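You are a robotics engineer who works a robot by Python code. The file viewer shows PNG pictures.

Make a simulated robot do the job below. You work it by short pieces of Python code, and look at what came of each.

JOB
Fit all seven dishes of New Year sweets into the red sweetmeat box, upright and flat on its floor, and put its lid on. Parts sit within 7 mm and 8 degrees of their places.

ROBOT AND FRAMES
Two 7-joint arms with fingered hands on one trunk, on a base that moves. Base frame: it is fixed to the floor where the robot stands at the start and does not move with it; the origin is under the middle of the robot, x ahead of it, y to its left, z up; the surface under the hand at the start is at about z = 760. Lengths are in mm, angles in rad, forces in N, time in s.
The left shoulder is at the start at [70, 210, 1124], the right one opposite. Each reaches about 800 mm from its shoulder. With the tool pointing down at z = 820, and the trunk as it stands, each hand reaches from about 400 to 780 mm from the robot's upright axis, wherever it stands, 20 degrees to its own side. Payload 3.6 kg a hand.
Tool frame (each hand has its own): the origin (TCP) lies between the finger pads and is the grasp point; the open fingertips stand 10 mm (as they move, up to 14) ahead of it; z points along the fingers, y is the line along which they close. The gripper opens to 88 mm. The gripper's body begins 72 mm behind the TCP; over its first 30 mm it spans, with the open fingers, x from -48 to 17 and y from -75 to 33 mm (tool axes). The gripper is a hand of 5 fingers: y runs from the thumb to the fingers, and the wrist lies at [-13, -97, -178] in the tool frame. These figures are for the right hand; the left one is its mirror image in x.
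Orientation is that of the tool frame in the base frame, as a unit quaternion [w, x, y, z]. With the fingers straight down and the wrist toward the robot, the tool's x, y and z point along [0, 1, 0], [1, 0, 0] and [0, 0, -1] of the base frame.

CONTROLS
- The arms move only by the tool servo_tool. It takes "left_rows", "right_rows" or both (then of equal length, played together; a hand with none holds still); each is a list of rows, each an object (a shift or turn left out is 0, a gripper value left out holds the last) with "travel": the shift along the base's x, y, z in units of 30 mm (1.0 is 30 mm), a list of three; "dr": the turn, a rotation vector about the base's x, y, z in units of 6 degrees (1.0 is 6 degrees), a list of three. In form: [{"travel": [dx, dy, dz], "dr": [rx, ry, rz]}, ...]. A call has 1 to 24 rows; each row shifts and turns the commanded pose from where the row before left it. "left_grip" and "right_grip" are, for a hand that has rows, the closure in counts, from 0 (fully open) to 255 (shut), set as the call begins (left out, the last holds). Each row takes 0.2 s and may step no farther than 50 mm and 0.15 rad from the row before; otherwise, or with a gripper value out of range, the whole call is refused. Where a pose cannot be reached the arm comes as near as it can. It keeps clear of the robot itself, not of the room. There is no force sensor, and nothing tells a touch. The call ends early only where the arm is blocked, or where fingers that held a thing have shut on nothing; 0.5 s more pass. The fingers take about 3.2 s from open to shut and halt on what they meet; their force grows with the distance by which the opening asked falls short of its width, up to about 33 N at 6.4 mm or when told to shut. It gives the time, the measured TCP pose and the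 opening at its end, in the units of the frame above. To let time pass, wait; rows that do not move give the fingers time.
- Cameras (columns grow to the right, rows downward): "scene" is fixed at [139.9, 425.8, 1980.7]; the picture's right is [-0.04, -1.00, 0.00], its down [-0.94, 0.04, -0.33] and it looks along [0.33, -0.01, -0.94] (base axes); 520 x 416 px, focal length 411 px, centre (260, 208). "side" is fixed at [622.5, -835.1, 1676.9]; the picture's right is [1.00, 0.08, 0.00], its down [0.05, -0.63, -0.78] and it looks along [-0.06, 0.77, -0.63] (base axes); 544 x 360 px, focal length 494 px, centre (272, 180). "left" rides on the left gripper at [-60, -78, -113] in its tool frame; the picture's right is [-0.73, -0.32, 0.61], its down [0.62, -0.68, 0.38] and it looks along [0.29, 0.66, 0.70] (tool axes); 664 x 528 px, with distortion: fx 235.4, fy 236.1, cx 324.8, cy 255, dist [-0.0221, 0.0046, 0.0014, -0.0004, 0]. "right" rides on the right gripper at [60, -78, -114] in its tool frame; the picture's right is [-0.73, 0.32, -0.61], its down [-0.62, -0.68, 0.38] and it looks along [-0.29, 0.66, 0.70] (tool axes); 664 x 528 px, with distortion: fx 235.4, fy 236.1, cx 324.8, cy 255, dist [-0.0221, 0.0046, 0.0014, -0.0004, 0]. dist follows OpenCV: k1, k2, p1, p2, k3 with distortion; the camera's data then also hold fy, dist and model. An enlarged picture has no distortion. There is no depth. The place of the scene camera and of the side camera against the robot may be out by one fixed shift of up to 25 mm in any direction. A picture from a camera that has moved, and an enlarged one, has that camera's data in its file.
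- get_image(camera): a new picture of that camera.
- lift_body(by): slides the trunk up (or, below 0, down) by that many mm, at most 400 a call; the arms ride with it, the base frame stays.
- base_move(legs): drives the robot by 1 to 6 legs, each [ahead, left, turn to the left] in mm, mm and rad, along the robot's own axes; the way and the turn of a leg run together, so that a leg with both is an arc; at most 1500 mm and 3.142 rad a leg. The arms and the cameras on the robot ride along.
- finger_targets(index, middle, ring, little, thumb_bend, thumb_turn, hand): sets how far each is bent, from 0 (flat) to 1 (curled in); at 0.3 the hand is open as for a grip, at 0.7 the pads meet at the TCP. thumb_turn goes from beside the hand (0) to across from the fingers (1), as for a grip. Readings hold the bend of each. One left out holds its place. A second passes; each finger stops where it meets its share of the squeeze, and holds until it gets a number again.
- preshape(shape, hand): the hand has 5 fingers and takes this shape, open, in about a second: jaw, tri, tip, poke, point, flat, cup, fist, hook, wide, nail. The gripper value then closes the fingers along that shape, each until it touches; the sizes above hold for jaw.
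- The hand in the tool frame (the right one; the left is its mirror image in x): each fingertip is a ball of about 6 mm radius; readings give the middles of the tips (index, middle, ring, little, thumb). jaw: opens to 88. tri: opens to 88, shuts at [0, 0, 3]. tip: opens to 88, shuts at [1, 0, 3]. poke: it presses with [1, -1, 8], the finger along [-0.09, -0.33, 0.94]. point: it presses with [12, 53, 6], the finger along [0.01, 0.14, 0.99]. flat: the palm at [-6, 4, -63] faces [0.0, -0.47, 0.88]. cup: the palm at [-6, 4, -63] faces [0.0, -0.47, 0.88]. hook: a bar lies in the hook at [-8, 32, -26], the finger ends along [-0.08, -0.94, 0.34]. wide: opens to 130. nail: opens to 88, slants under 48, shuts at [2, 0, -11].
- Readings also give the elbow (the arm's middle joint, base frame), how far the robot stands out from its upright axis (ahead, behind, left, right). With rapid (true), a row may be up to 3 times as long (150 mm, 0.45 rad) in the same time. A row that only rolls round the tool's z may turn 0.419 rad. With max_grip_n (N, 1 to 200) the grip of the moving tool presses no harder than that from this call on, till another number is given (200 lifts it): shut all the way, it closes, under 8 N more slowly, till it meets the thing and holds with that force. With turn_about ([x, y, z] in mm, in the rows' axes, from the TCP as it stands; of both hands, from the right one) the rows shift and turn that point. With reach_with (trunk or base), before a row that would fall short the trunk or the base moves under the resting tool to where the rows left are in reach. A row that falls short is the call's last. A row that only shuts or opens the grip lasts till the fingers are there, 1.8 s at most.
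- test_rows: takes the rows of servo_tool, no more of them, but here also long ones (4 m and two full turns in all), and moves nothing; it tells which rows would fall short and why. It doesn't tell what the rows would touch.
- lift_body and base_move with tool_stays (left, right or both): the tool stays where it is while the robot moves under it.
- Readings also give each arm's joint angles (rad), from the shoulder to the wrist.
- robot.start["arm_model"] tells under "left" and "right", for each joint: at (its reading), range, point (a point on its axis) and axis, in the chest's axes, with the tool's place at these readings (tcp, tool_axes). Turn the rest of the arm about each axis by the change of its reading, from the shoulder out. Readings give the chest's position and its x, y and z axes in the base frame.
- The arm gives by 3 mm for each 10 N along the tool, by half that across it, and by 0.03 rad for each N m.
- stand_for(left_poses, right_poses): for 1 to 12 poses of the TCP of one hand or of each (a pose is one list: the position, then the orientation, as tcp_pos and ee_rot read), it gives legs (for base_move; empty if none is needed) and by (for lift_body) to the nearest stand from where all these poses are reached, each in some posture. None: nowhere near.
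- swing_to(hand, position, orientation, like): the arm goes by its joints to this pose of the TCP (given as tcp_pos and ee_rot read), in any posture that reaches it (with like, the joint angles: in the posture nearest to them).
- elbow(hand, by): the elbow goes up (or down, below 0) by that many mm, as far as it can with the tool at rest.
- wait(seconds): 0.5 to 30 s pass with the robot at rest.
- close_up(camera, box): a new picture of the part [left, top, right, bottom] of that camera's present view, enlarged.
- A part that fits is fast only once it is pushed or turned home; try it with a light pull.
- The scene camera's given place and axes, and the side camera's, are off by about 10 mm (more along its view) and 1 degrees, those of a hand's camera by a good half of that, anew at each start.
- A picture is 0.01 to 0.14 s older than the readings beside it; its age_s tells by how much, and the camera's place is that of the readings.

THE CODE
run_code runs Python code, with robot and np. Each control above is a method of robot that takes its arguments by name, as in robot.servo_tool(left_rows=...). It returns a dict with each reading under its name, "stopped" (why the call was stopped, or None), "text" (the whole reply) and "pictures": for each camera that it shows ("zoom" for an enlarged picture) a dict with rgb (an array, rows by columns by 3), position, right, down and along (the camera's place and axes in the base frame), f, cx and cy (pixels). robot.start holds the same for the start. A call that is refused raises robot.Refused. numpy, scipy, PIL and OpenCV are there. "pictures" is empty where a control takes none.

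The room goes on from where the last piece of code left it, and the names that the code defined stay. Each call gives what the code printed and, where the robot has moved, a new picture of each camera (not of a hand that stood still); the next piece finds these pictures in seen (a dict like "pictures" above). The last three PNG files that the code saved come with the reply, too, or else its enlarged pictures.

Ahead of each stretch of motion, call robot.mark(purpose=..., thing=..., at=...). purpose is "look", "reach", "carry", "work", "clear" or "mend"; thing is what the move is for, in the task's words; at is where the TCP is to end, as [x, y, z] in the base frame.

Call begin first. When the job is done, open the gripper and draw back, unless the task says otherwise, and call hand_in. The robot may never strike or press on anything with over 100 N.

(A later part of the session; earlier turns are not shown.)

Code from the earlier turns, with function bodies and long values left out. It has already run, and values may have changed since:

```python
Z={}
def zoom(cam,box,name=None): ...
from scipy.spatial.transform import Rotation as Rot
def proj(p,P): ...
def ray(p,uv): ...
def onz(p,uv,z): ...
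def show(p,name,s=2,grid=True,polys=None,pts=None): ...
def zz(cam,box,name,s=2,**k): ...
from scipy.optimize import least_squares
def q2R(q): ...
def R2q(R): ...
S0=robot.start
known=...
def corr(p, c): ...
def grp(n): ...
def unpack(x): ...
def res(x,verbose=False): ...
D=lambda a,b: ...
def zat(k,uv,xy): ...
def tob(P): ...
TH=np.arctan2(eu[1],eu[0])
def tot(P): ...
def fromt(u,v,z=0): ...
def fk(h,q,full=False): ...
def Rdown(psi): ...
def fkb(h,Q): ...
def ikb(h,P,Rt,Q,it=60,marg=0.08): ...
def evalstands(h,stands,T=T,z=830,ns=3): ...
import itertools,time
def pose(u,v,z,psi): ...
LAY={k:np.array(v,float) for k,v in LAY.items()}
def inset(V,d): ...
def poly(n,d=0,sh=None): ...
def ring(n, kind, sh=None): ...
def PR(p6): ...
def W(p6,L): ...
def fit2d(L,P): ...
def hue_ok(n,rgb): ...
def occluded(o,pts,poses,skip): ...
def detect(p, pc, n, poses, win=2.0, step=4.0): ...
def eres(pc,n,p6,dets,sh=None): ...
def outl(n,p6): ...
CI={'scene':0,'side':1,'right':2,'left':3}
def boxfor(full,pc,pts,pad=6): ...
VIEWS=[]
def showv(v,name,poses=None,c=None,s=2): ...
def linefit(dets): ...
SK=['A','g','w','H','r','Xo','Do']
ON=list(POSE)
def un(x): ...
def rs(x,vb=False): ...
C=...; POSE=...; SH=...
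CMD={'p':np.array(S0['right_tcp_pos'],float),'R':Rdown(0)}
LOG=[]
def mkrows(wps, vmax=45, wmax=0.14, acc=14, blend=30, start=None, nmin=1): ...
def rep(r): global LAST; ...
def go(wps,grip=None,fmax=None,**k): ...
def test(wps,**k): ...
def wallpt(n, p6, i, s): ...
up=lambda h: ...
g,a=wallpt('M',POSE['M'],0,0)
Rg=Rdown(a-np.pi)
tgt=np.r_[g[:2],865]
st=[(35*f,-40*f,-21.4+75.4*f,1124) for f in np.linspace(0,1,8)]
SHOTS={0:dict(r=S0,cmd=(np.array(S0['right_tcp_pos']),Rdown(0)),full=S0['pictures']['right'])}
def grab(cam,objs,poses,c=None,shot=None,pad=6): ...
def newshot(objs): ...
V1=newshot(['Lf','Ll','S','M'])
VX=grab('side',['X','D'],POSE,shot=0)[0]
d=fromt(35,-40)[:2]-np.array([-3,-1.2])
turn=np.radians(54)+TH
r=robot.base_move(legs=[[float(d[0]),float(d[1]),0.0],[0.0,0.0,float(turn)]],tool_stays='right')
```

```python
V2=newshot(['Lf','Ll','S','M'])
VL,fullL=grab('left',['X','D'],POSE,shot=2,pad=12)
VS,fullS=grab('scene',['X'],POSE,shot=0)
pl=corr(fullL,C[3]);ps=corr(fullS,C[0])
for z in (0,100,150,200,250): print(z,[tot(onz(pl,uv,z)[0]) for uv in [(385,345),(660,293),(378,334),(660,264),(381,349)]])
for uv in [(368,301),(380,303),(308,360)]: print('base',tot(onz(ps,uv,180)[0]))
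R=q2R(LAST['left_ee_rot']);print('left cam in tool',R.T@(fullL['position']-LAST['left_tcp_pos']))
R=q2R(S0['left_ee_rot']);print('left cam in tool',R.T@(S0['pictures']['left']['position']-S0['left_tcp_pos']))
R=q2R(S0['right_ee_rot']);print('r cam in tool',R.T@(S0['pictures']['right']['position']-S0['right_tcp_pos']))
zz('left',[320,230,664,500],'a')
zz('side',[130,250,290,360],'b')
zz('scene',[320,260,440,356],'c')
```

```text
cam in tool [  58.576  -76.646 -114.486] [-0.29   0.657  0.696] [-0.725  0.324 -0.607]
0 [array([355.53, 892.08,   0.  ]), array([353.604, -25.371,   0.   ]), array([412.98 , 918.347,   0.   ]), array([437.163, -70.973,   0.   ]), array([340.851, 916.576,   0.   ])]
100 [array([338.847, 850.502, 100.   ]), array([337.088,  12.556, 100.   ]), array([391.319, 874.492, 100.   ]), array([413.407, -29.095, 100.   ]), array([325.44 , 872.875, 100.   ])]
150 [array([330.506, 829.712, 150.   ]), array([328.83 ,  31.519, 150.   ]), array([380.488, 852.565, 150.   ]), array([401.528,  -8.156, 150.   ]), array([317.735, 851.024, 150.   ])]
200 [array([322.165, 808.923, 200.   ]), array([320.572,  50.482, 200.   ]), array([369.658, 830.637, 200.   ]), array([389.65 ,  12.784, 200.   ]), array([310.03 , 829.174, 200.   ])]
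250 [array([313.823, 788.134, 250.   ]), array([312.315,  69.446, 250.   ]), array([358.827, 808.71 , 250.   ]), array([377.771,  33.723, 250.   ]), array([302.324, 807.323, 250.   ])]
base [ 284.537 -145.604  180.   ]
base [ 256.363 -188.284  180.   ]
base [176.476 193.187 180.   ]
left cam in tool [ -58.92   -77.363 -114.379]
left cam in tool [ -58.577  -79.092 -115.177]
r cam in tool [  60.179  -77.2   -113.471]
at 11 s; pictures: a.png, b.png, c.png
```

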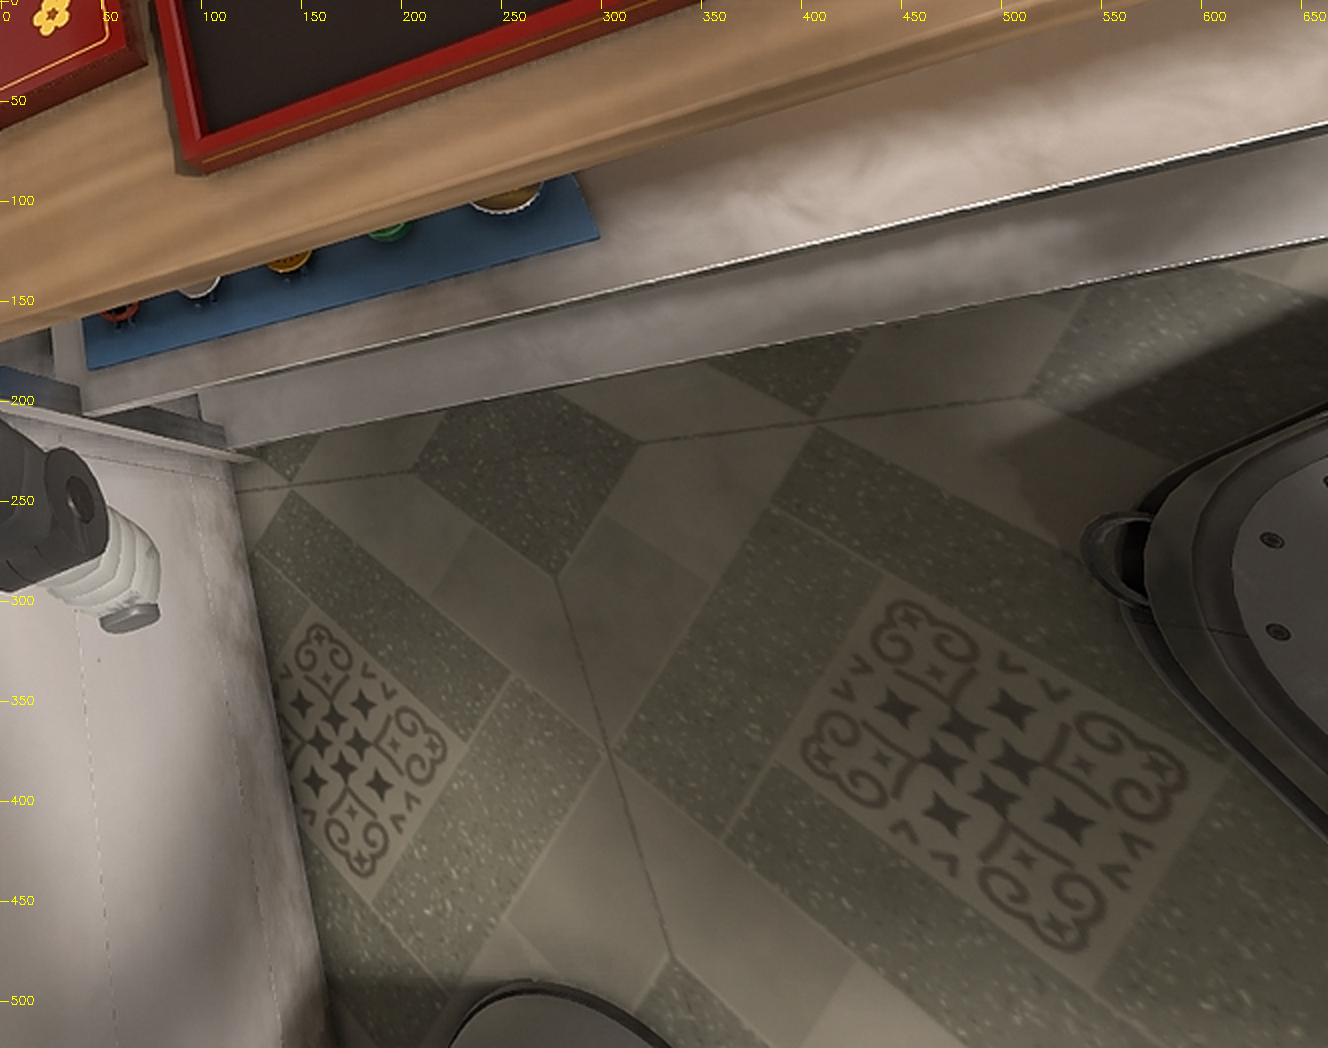

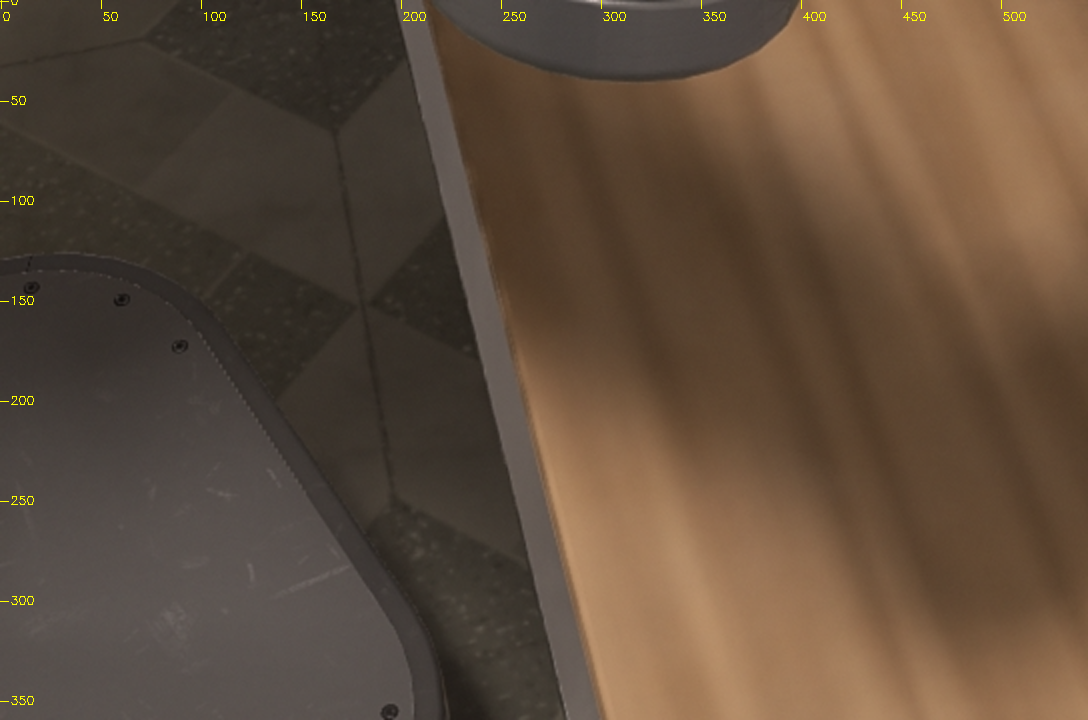

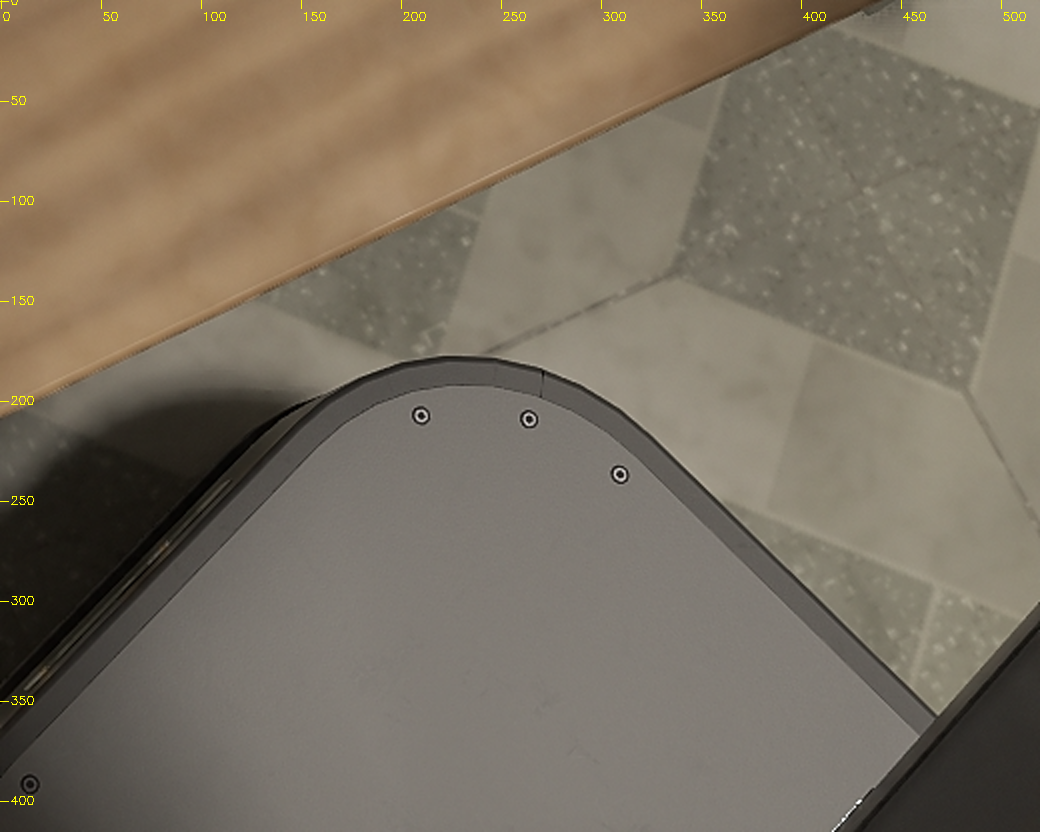

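```python
MOUNT={'right':np.array([59.7,-77.5,-114.0]),'left':np.array([-59.5,-77.8,-114.0])}
def shotprior(cam,r,full):
    Rc=np.c_[full['right'],full['down'],full['along']]
    return Rc.T@(np.array(r[cam+'_tcp_pos'])+q2R(r[cam+'_ee_rot'])@MOUNT[cam]-full['position'])/2
SP={('right',k):shotprior('right',SHOTS[k]['r'],SHOTS[k]['full']) for k in SHOTS}
SP[('left',0)]=shotprior('left',S0,S0['pictures']['left']);SP[('left',2)]=shotprior('left',LAST,fullL)
DS={k:np.zeros(6) for k in SP}
def cv_(v,C_=None,DS_=None):
    C_=C if C_ is None else C_;DS_=DS if DS_ is None else DS_
    return C_[CI[v['cam']]]+DS_.get((v['cam'],v['shot']),0)
def rob(e,s=.15): e=e/s;return e/(1+(e/2)**2)**.35
def locate(vs,wins=(7,3,1.2),poses=None):
    # find the camera's own pose from still things
    poses=poses or POSE;key=(vs[0]['cam'],vs[0]['shot']);DS.setdefault(key,np.zeros(6))
    for w in wins:
        for v in vs: v['det']=detect(v['p'],corr(v['p'],cv_(v)),v['obj'],poses,win=w);v['ln']=linefit(v['det'])
        def f(d):
            r=[rob(np.concatenate(eres(corr(v['p'],C[CI[v['cam']]]+d),v['obj'],poses[v['obj']],v['ln'])),w/8) for v in vs if v['ln']]
            return np.concatenate(r+[d[:3]/5,d[3:]/.005])
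        s=least_squares(f,DS[key],x_scale=[1,1,1,.003,.003,.003]);DS[key]=s.x
    print(key,DS[key],sum(len(v['ln']) for v in vs),np.round(s.cost,1))
for vs in (V1,V2,VL): locate(vs)
VIEWS+=V1+V2+VL+VX+VS
def bundle(its=1,vb=False,win=1.2):
    global C,SH,DS
    keys=list(SP);n0=34+3*len(ON)
    def un2(x):
        C_,sh,P=un(x);return C_,sh,P,{k:x[n0+6*i:n0+6*i+6] for i,k in enumerate(keys)}
    def f(x,vb=False):
        C_,sh,P,D_=un2(x);r=[]
        for v in VIEWS:
            e=eres(corr(v['p'],cv_(v,C_,D_)),v['obj'],P[v['obj']],v['ln'],sh)
            if vb:
                b=[(d[0]+str(d[1]),np.round(a,1).tolist()) for d,a in zip(v['ln'],e) if np.abs(a).max()>.3]
                if b: print(v['cam'],v['shot'],v['obj'],b)
            if e: r.append(rob(np.concatenate(e)))
        for i,(a,b) in enumerate([(18,.017),(18,.017),(5,.008),(5,.008)]):
            r.append(C_[i,:3]/a);r.append(C_[i,3:]/b)
        for k in keys: r.append((D_[k][:3]-SP[k])/.6);r.append(D_[k][3:]/.002)
        for k,uv,pt in TIPS:
            pc=corr(k,C_[2]);d=ray(pc,uv)[0];r.append(np.cross(pt-pc['position'],d)/1.0)
        return np.concatenate(r)
    for it in range(its):
        for v in VIEWS:
            if 'ln' not in v or it>0: v['det']=detect(v['p'],corr(v['p'],cv_(v)),v['obj'],P0,win=win);v['ln']=linefit(v['det'])
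        x=np.r_[C.ravel(),[SH[k] for k in SK],P0['S'][2],P0['X'][2],P0['D'][2],np.ravel([P0[n][[0,1,3]] for n in ON]),np.ravel([DS[k] for k in keys])]
        s=least_squares(f,x,x_scale='jac',max_nfev=12);C,SH,P,D_=un2(s.x);P0.update(P);DS.update(D_)
    f(s.x,True);sd=np.sqrt(np.diag(np.linalg.inv(s.jac.T@s.jac)))
    print(C,'\nsd right',sd[12:18],'sd z',sd[31:34],'sd A',sd[24],{k:round(float(v),2) for k,v in SH.items()})
    for k in keys: print(k,DS[k],SP[k])
    for n in P0: print(n,P0[n])
TIPS=[];P0=dict(POSE)
t0=time.time();bundle();POSE.update(P0);print(time.time()-t0)
g,a=wallpt('M',POSE['M'],0,0);print(g)
Xt=POSE['X']
def nominal(n,X=None):
    X=POSE['X'] if X is None else X
    return np.r_[W(X,[np.r_[LAY[n].mean(0)*SH['A']/4,16]])[0],X[3],0,0]
g2,a2=wallpt('M',nominal('M'),0,0)
test([(g2+up(50),Rdown(a2-np.pi)),(g2-up(5),None)])
v=V2[-1];pc=corr(v['p'],cv_(v));R=q2R(LAST['right_ee_rot'])
show(pc,'a',pts=np.array(LAST['right_tcp_pos'])+np.array(LAST['right_fingertips'])[[0,1,4]]@R.T,polys=outl('M',POSE['M']))
```

```text
('right', 1) [ 0.333 -3.608  4.575  0.001 -0.002 -0.   ] 14 9.2
('right', 2) [-0.442 -3.463  4.167  0.001 -0.002 -0.001] 14 6.3
('left', 2) [-3.089  1.224  0.508  0.    -0.001 -0.   ] 8 2.3
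left 0 P [('o1', [-0.4, -0.1])]
right 1 M [('i2', [0.1, -0.6])]
[[-5.714 17.952 21.249  0.001 -0.     0.002]
 [-0.5   15.963 24.874 -0.005 -0.007 -0.005]
 [-4.329 -6.51  -1.333  0.007 -0.006  0.007]
 [ 4.938 -3.378 -7.51  -0.011  0.007 -0.002]] 
sd right [2.446 1.953 2.692 0.002 0.002 0.002] sd z [3.561 3.571 3.574] sd A 0.7188684150634843 {'A': 219.62, 'g': 0.67, 'w': 3.34, 'H': 31.0, 'r': 1.41, 'Xo': 120.52, 'Xc': 112.0, 'Do': 120.35}
('right', 0) [-0.103  0.618 -0.309 -0.001  0.001  0.001] [ 0.286  0.15  -0.214]
('right', 1) [ 0.409 -0.244  0.071  0.001 -0.001  0.   ] [ 0.393  0.182 -0.035]
('right', 2) [-0.383 -0.103 -0.304  0.    -0.    -0.   ] [-0.693  0.033 -0.274]
('left', 0) [ 0.646 -0.178  0.633 -0.001  0.001  0.   ] [ 0.483 -0.5    0.703]
('left', 2) [ 0.304 -0.33  -0.134  0.    -0.    -0.   ] [ 0.396  0.04  -0.096]
Lf [824.252 117.056 797.085   0.387   0.      0.   ]
Ll [680.892 103.647 797.085  -1.187   0.      0.   ]
Bo [779.839 280.784 797.085   0.301   0.      0.   ]
S [878.086 -59.924 797.085   1.4     0.      0.   ]
Bi [ 781.513 -146.187  797.085    0.548    0.       0.   ]
P [661.144 249.144 797.085   0.358   0.      0.   ]
M [740.551 -76.46  797.085  -1.981   0.      0.   ]
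X [284.155 592.227 782.971   0.376   0.      0.   ]
D [260.693 866.576 782.513   0.383   0.      0.   ]
18.13710880279541
[709.073 -62.757 797.085]
21 rows: every row is in reach
right fingertips at the last pose, as now bent (base frame): [[239.0, 477.0, 792.0], [252.0, 482.0, 792.0], [274.0, 466.0, 841.0], [283.0, 468.0, 847.0], [258.0, 448.0, 792.0]]
at 11 s; pictures: scene, side, a.png
```

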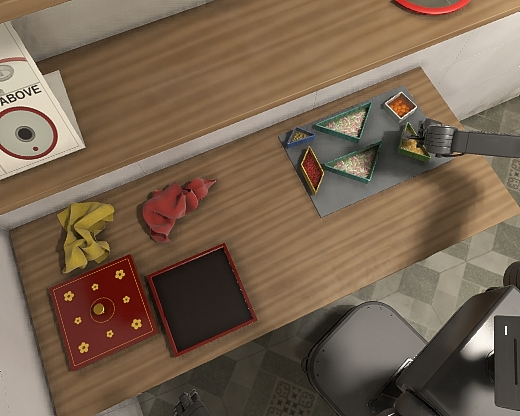

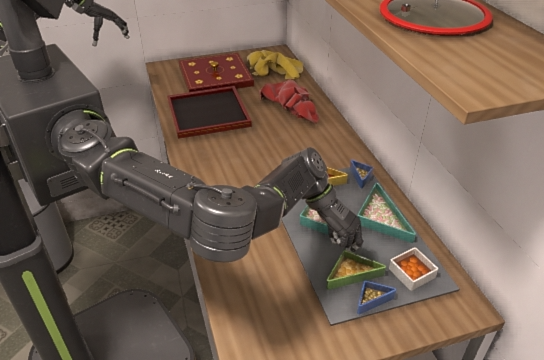

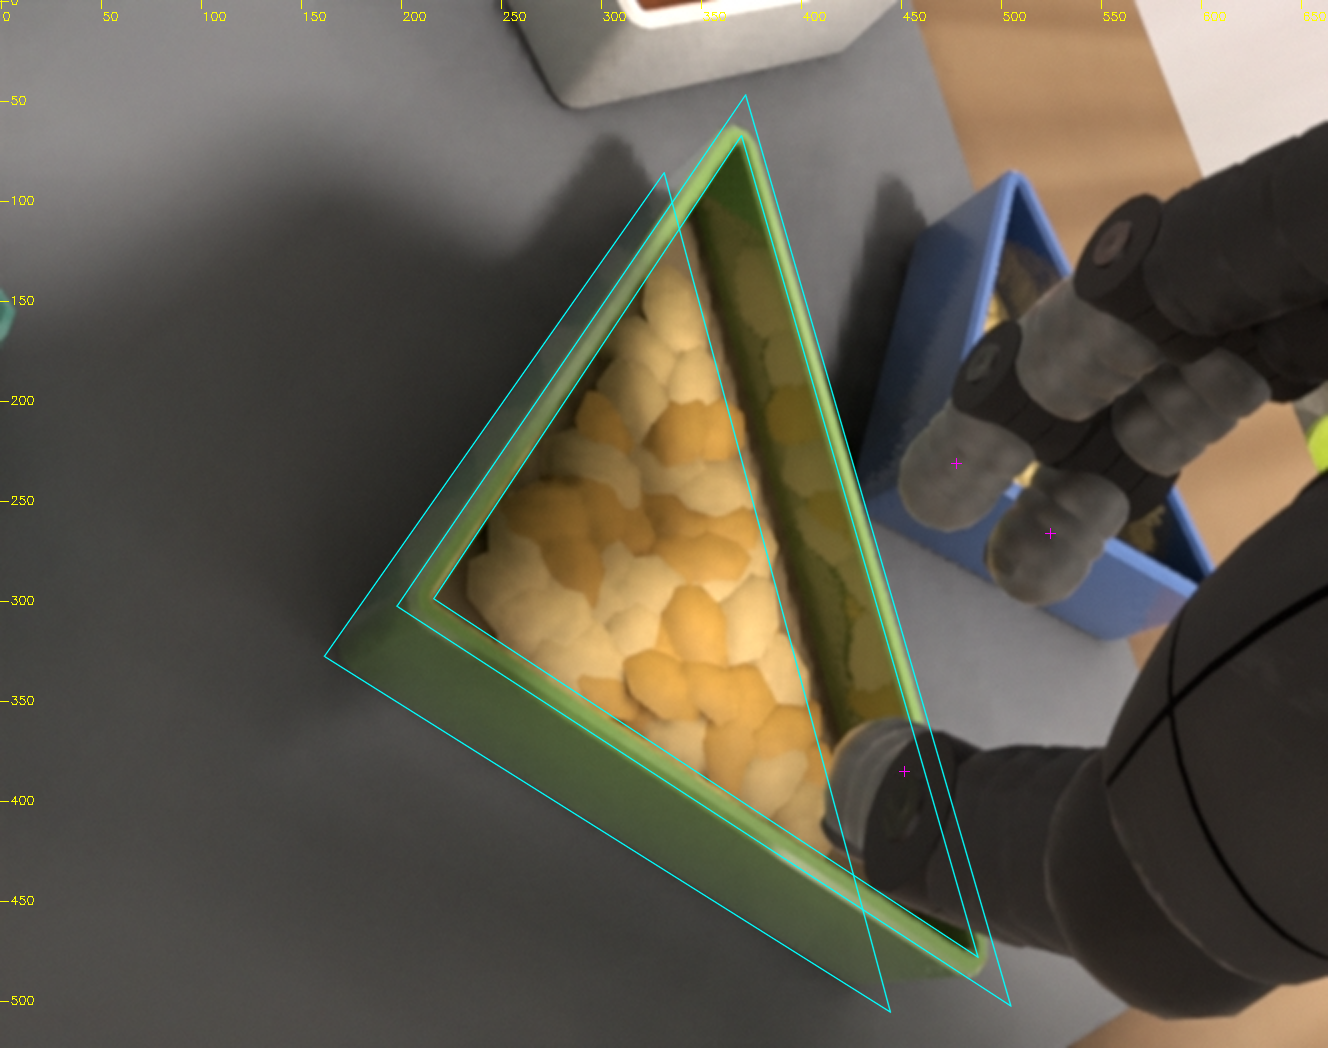

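```python
def tips(r=None):
    r=r or LAST;return np.array(r['right_tcp_pos'])+np.array(r['right_fingertips'])[[0,1,4]]@q2R(r['right_ee_rot']).T
def look(cam,pts,name,pad=15,polys=None,marks=None,c=None,s=2):
    c=C[CI[cam]] if c is None else c
    full=robot.get_image(camera=cam)['pictures'][cam]
    p=robot.close_up(camera=cam,box=boxfor(full,corr(full,c),pts,pad))['pictures']['zoom'];Z[name]=p
    show(corr(p,c),name,s,polys=polys,pts=marks);return p
look('side',tips(),'ta',pad=10,marks=tips())
look('scene',tips(),'tb',pad=10,marks=tips())
look('right',tips(),'tc',pad=20,marks=tips())
for k,c in(('ta',1),('tb',0),('tc',2)): print(proj(corr(Z[k],C[c]),tips())*2)
```

```text
[[644.637 365.715]
 [616.085 415.827]
 [455.074 321.418]]
[[499.307 361.867]
 [556.142 378.905]
 [494.176 482.04 ]]
[[629.778 235.527]
 [809.647 369.626]
 [528.863 824.009]]
at 11 s; pictures: ta.png, tb.png, tc.png
```

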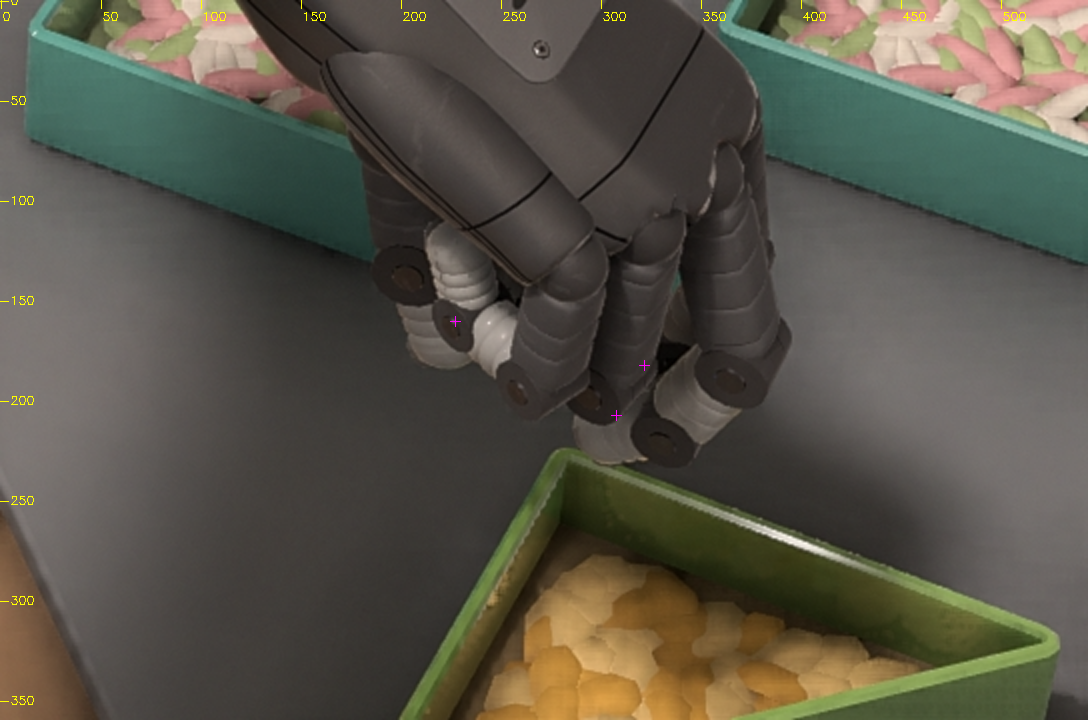

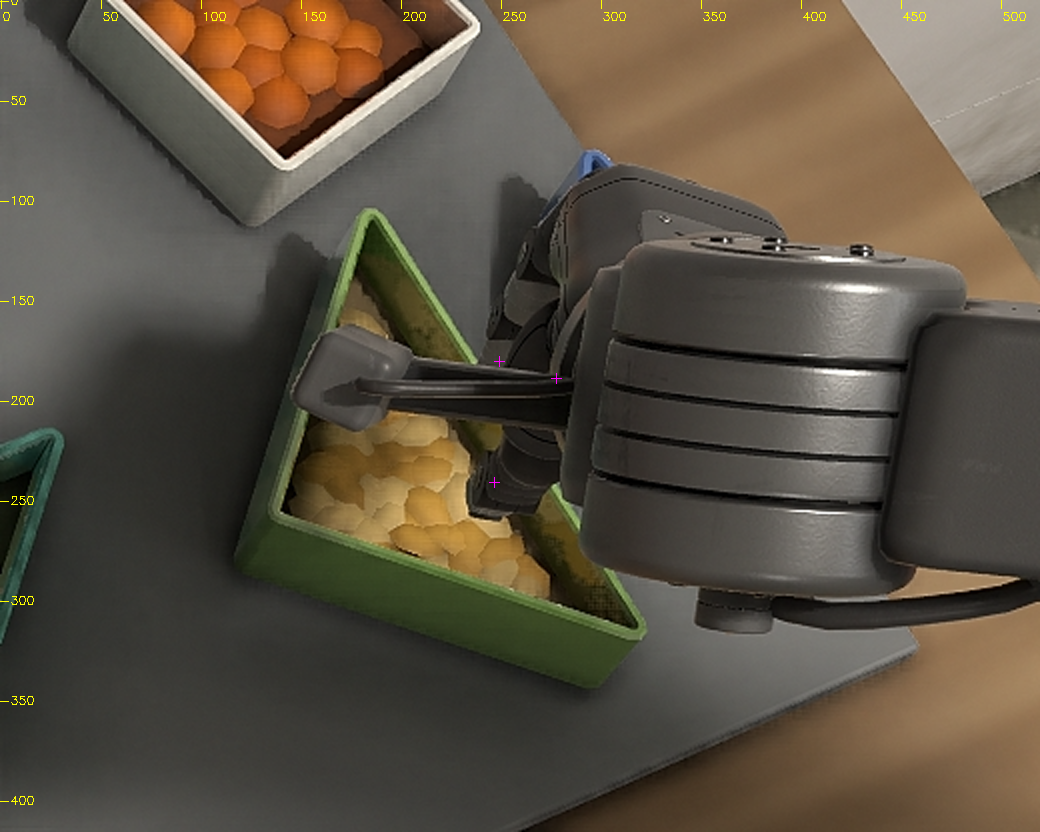

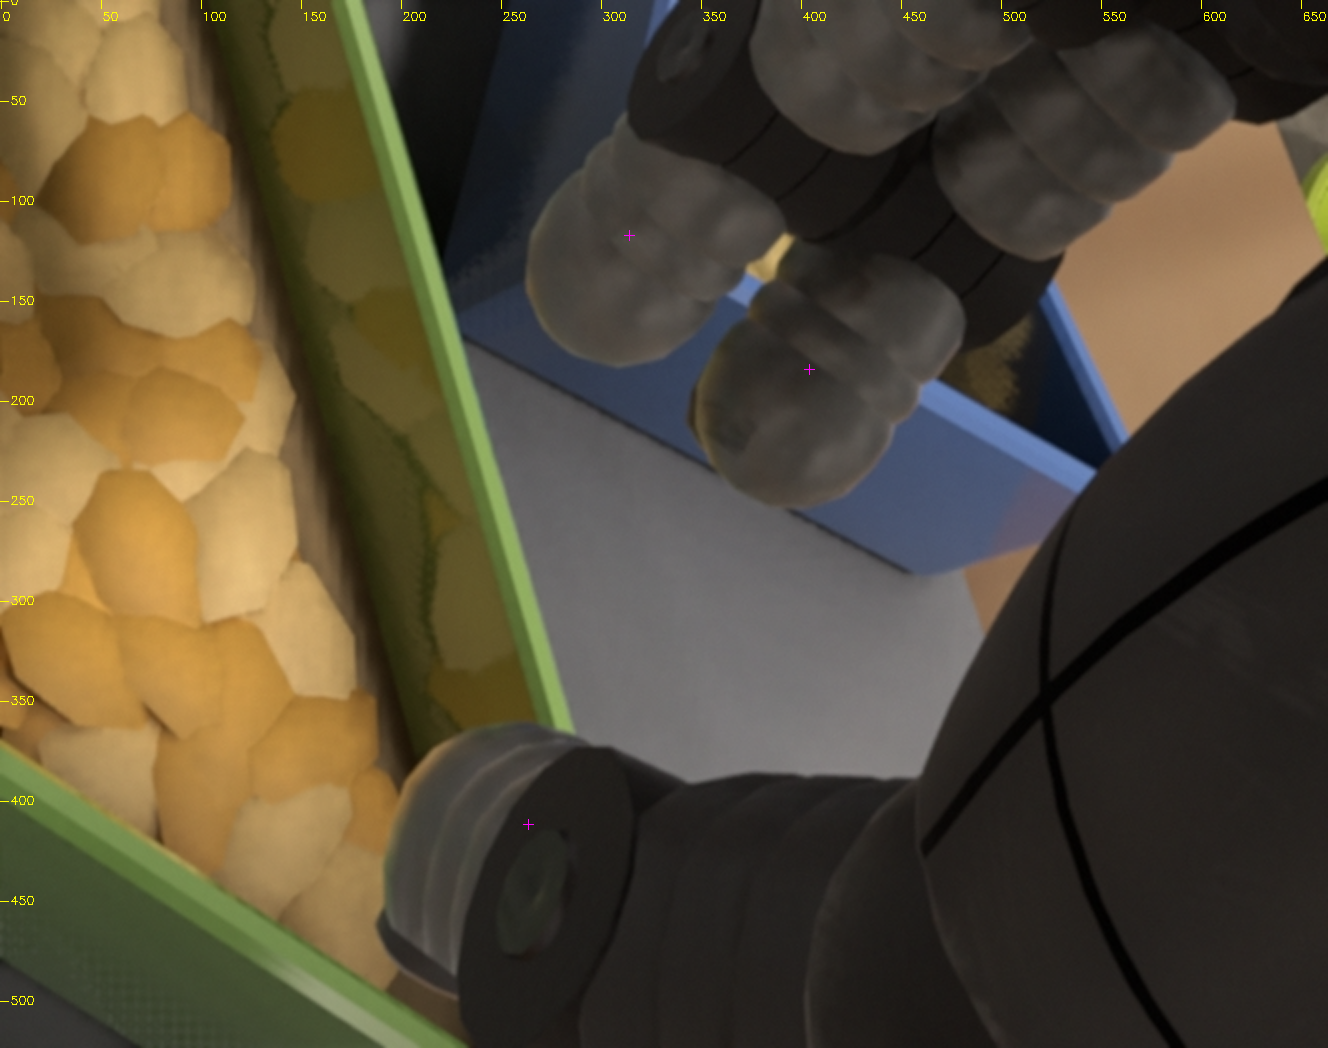

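```python
import inspect
tp=tips()
TIPS2=[(Z['tc'],2,np.array(uv)/2,tp[i]) for i,uv in enumerate([(617,275),(787,417),(505,845)])]+[(Z['ta'],1,np.array((606,431))/2,tp[1]),(Z['ta'],1,np.array((442,334))/2,tp[2]),(Z['d4'],1,np.array((208,462))/2,known['thR']),(Z['d3'],1,np.array((363,218))/2,known['thL'])]
def bundle(its=1,win=1.2,nfev=10):
    global C,SH,DS
    keys=list(SP);n0=34+3*len(ON)
    def un2(x):
        C_,sh,P=un(x);return C_,sh,P,{k:x[n0+6*i:n0+6*i+6] for i,k in enumerate(keys)}
    def f(x,vb=False):
        C_,sh,P,D_=un2(x);r=[]
        for v in VIEWS:
            e=eres(corr(v['p'],cv_(v,C_,D_)),v['obj'],P[v['obj']],v['ln'],sh)
            if vb:
                b=[(d[0]+str(d[1]),np.round(a,1).tolist()) for d,a in zip(v['ln'],e) if np.abs(a).max()>.3]
                if b: print(v['cam'],v['shot'],v['obj'],b)
            if e: r.append(rob(np.concatenate(e)))
        for i,(a,b) in enumerate([(18,.017),(18,.017),(5,.008),(5,.008)]):
            r.append(C_[i,:3]/a);r.append(C_[i,3:]/b)
        for k in keys: r.append((D_[k][:3]-SP[k])/.6);r.append(D_[k][3:]/.002)
        for k,ci,uv,pt in TIPS2:
            pc=corr(k,C_[ci]);d=ray(pc,uv)[0];r.append(np.cross(pt-pc['position'],d)/1.3)
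            if vb: print('tip',np.round(np.linalg.norm(r[-1])*1.3,1),end=' ')
        return np.concatenate(r)
    for it in range(its):
        for v in VIEWS:
            if 'ln' not in v or it>0: v['det']=detect(v['p'],corr(v['p'],cv_(v)),v['obj'],P0,win=win);v['ln']=linefit(v['det'])
        x=np.r_[C.ravel(),[SH[k] for k in SK],P0['S'][2],P0['X'][2],P0['D'][2],np.ravel([P0[n][[0,1,3]] for n in ON]),np.ravel([DS[k] for k in keys])]
        s=least_squares(f,x,x_scale='jac',max_nfev=nfev);C,SH,P,D_=un2(s.x);P0.update(P);DS.update(D_)
    f(s.x,True);sd=np.sqrt(np.diag(np.linalg.inv(s.jac.T@s.jac)))
    print('\n',C,'\nsd right',sd[12:18],'sd z',sd[31:34],'sd A',sd[24],{k:round(float(v),2) for k,v in SH.items()})
    for k in keys: print(k,DS[k],SP[k])
    for n in P0: print(n,P0[n])
bundle();POSE.update(P0)
g,a=wallpt('M',POSE['M'],0,0);print(g)
```

```text
left 0 P [('o1', [-0.4, -0.1])]
right 1 M [('i2', [0.1, -0.6])]
tip 0.4 tip 0.5 tip 1.0 tip 0.2 tip 0.7 tip 2.6 tip 1.4 
 [[-6.762 16.117 17.805  0.001 -0.     0.002]
 [ 1.542 13.112 22.567 -0.005 -0.007 -0.006]
 [-3.156 -9.126 -3.083  0.007 -0.006  0.007]
 [ 2.223 -4.694 -8.816 -0.011  0.007 -0.002]] 
sd right [0.692 0.562 0.713 0.002 0.001 0.002] sd z [0.838 0.848 0.862] sd A 0.4970599021136963 {'A': 219.84, 'g': 0.67, 'w': 3.34, 'H': 31.03, 'r': 1.42, 'Xo': 120.64, 'Xc': 112.0, 'Do': 120.46}
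('right', 0) [ 0.231  0.621 -0.129 -0.001  0.001  0.001] [ 0.286  0.15  -0.214]
('right', 1) [ 0.265 -0.317 -0.006  0.001 -0.001  0.   ] [ 0.393  0.182 -0.035]
('right', 2) [-0.545 -0.18  -0.383  0.001 -0.    -0.   ] [-0.693  0.033 -0.274]
('left', 0) [ 0.446  0.04   0.649 -0.001  0.001  0.   ] [ 0.483 -0.5    0.703]
('left', 2) [ 0.465 -0.567 -0.17   0.    -0.    -0.   ] [ 0.396  0.04  -0.096]
Lf [825.832 118.238 799.833   0.387   0.      0.   ]
Ll [682.333 104.725 799.833  -1.187   0.      0.   ]
Bo [781.266 282.09  799.833   0.302   0.      0.   ]
S [879.833 -58.886 799.833   1.401   0.      0.   ]
Bi [ 783.216 -145.292  799.833    0.548    0.       0.   ]
P [662.477 250.348 799.833   0.358   0.      0.   ]
M [742.166 -75.521 799.833  -1.981   0.      0.   ]
X [284.886 593.523 785.707   0.377   0.      0.   ]
D [261.227 868.125 785.238   0.384   0.      0.   ]
[710.647 -61.822 799.833]
at 11 s; pictures: none, as the robot has not moved
```

```python
RCT=np.array([[-0.725,0.324,-0.608],[0,0,0],[-0.2905,0.6565,0.696]]);RCT[1]=np.cross(RCT[2],RCT[0]);U,_,Vt=np.linalg.svd(RCT.T);RCT=U@Vt
def toolpose(k):
    p=corr(SHOTS[k]['full'],DS[('right',k)]);R=np.c_[p['right'],p['down'],p['along']]@RCT.T
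    U,_,Vt=np.linalg.svd(R);R=U@Vt
    return p['position']-R@MOUNT['right'],R
for k in SHOTS:
    p,R=toolpose(k);print(k,p,p-SHOTS[k]['r']['right_tcp_pos'],p-SHOTS[k]['cmd'][0],np.degrees(Rot.from_matrix(R@SHOTS[k]['cmd'][1].T).as_rotvec()))
CMD['p']=toolpose(2)[0]
robot.mark(purpose='reach',thing='green medium triangular dish',at=[float(v) for v in g-up(4)])
go([(g+up(20),Rdown(a-np.pi)),(g-up(4),None)],vmax=25,acc=9)
def grip(v,fmax=None):
    a={} if fmax is None else {'max_grip_n':fmax}
    return rep(robot.servo_tool(right_rows=[{'travel':[0,0,0]}],right_grip=int(v),**a))
V3=newshot(['Lf','Ll','S','M']);locate(V3,wins=(3,1.2));p,R=toolpose(3);print(p,p-CMD['p'])
look('right',tips(),'a',pad=50,marks=tips());look('side',tips(),'b',pad=25,marks=tips())
```

```text
0 [559.27    6.523 986.425] [-0.13   0.223 -0.675] [-0.13   0.223 -0.675] [-0.001 -0.023 -0.041]
1 [713.596 -69.66  864.308] [ 0.696  0.74  -0.192] [-1.283 -0.519 -0.692] [-0.09   0.016  0.185]
2 [712.804 -69.859 864.839] [ 0.404 -0.559  0.439] [-2.075 -0.717 -0.161] [ 0.104 -0.11  -0.041]
t 12.5 stopped None tcp [710.8 -61.6 796.8] err [0.153 0.222 0.967] rot err deg [-0.063  0.096  0.075]
 gap 21.2 [0.6, 0.6, 0.95, 0.96, 0.6, 1.0] [[7.1, 16.6, 3.7], [-7.3, 16.8, 3.2], [-21.4, -6.4, -46.1], [-29.4, -7.2, -51.9], [0.0, -17.6, 2.8]]
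 q [1.611, 1.26, -2.105, 1.806, -2.361, 1.26, -1.173] elbow [515.5, -273.0, 1112.7] base [46.4, -22.7, 0.717] chest [51.1, -21.8, 1122.1]
cam in tool [  59.872  -76.587 -113.116] [-0.289  0.658  0.696] [-0.726  0.323 -0.607]
('right', 3) [ 0.806  0.666 -0.706 -0.001 -0.     0.001] 14 2.6
[710.9   -62.115 796.568] [ 0.254 -0.292  0.735]
at 12 s; pictures: scene, right, side, a.png, b.png
```

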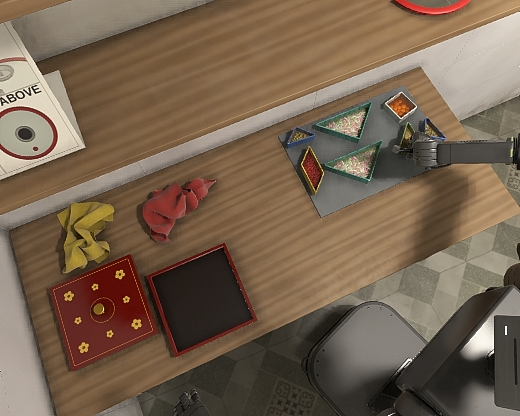

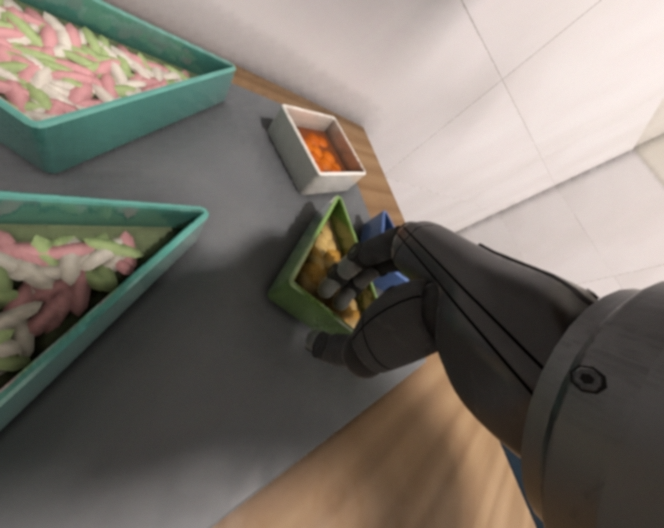

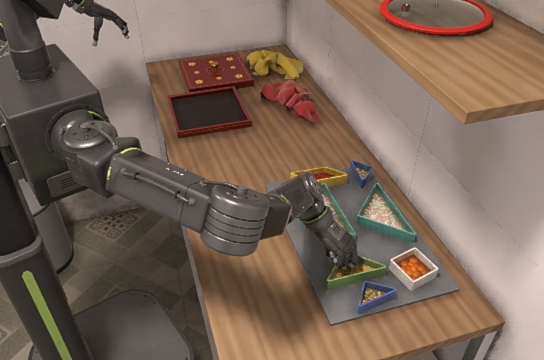

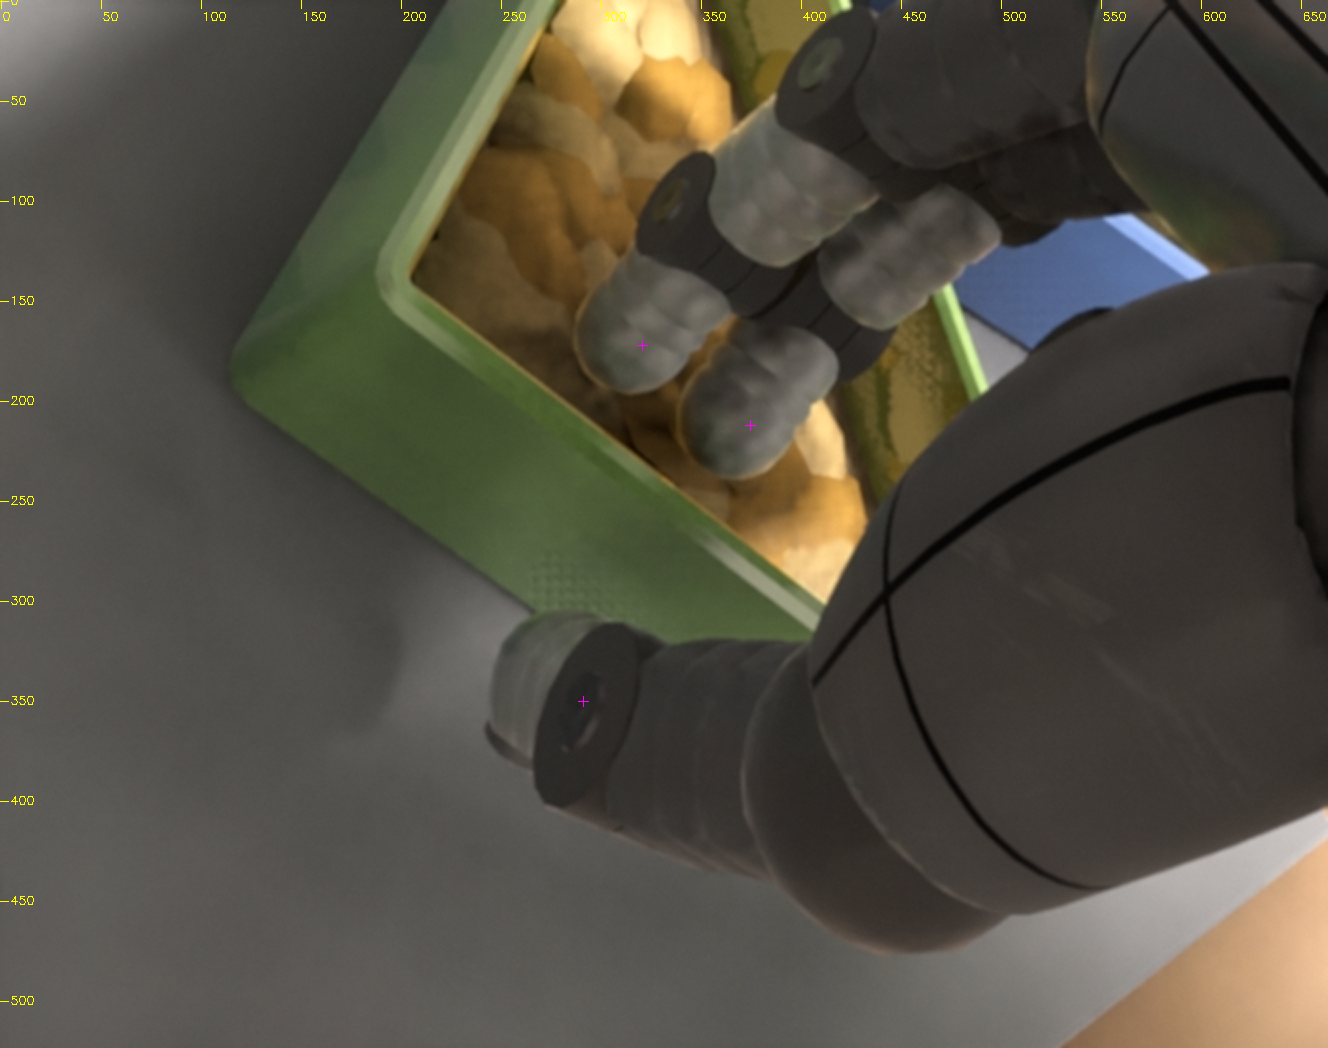

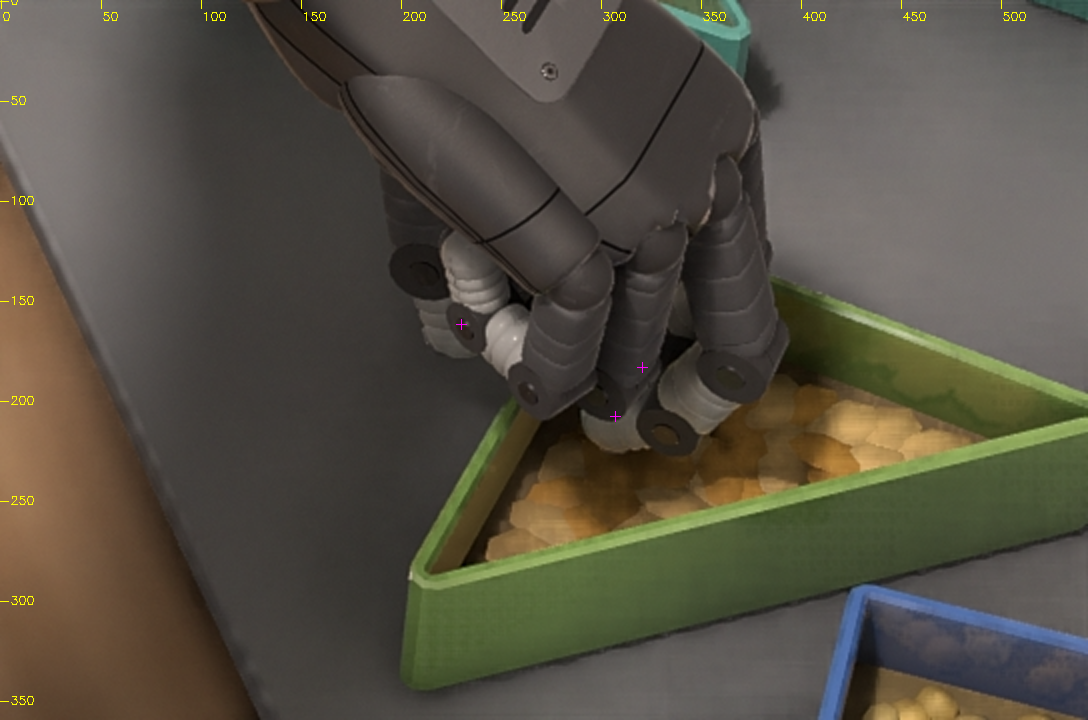

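```python
def fitobj(n,vs,p6,free=(0,1,2,3,4,5),wins=(5,2.5,1.2),poses=None,vb=True):
    poses=dict(poses or POSE);p6=np.array(p6,float);pr=p6.copy();free=list(free);sg=np.array([10,10,10,.1,.1,.1])
    for w in wins:
        poses[n]=p6
        for v in vs: v['det']=detect(v['p'],corr(v['p'],cv_(v)),n,poses,win=w,step=3);v['ln']=linefit(v['det'])
        def f(d):
            q=p6.copy();q[free]=d
            r=[rob(np.concatenate(eres(corr(v['p'],cv_(v)),n,q,v['ln'])),w/8) for v in vs if v['ln']]
            return np.concatenate(r+[(q-pr)/sg])
        s=least_squares(f,p6[free],x_scale=sg[free]);p6=p6.copy();p6[free]=s.x
    sd=np.zeros(6);sd[free]=np.sqrt(np.diag(np.linalg.inv(s.jac.T@s.jac)))
    if vb:
        print(n,p6[:3],'yaw/tilt deg',np.round(np.degrees(p6[3:]),2),'sd',np.round(sd[:3],2),np.round(np.degrees(sd[3:]),2))
        for v in vs: print('   ',v['cam'],' '.join('%s%d:%.1f'%(d[0],d[1],a[np.abs(a).argmax()]) for d,a in zip(v['ln'],eres(corr(v['p'],cv_(v)),n,p6,v['ln']))))
    return p6
def measure(n,still,guess=None,free=(0,1,2,3,4,5),wins=(5,2.5,1.2),cams=('scene','side')):
    global MV,TP
    if guess is not None: POSE[n]=np.array(guess)
    vs=newshot(still+[n]);k=len(SHOTS)-1
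    st=[v for v in vs if v['obj']!=n]
    DS[('right',k)]=np.r_[shotprior('right',LAST,SHOTS[k]['full']),0,0,0]
    if st: locate(st,wins=(3,1.2))
    MV=[v for v in vs if v['obj']==n]
    for c in cams: MV+=grab(c,[n],POSE,shot=k)[0]
    POSE[n]=fitobj(n,MV,POSE[n],free,wins);TP=toolpose(k);SHOTS[k]['views']=st
    print('tool',TP[0],'vs cmd',TP[0]-CMD['p'],np.degrees(Rot.from_matrix(TP[1]@CMD['R'].T).as_rotvec()))
    Rr=TP[1].T@PR(POSE[n]);tr=TP[1].T@(POSE[n][:3]-TP[0])
    print('in hand: centroid',tr,'up axis deg',np.degrees(Rr[:2,2]),'yaw',np.degrees(np.arctan2(Rr[1,0],Rr[0,0])))
    return Rr,tr
grip(255)
H_=measure('M',['Lf','Ll','S'])
showv(MV[0],'a');showv(MV[2],'b')
```

```text
t 14.1 stopped None tcp [710.6 -61.7 796.7] err [-0.047  0.122  0.867] rot err deg [-0.063  0.096  0.075]
 gap 0.0 [0.7, 0.7, 0.98, 0.99, 0.7, 1.0] [[8.4, 4.6, 2.2], [-7.9, 5.1, 2.6], [-20.9, -7.1, -50.3], [-30.7, -6.5, -54.6], [0.9, -4.5, 2.3]]
 q [1.609, 1.26, -2.105, 1.808, -2.363, 1.26, -1.173] elbow [515.5, -273.0, 1112.7] base [46.4, -22.7, 0.717] chest [51.0, -21.9, 1122.1]
cam in tool [  59.832  -76.679 -113.016] [-0.289  0.658  0.695] [-0.726  0.322 -0.607]
('right', 4) [ 0.811  0.537 -0.773 -0.001 -0.     0.   ] 10 1.0
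M [741.656 -75.733 800.295] yaw/tilt deg [-114.23    1.      0.48] sd [0.09 0.08 0.09] [0.1  0.19 0.12]
    right o1:0.2 i0:0.1 i2:0.0 b0:0.0
    scene o1:-0.1 i2:-0.3 b0:-0.0
    side o0:0.1 o2:-0.2 i1:-0.1 b1:0.1
tool [710.724 -62.209 796.534] vs cmd [ 0.077 -0.386  0.701] [ 0.013 -0.035  0.007]
in hand: centroid [-0.077 33.761 -3.746] up axis deg [-0.697  0.866] yaw -179.2487049183662
at 14 s; pictures: scene, right, side, a.png, b.png
```

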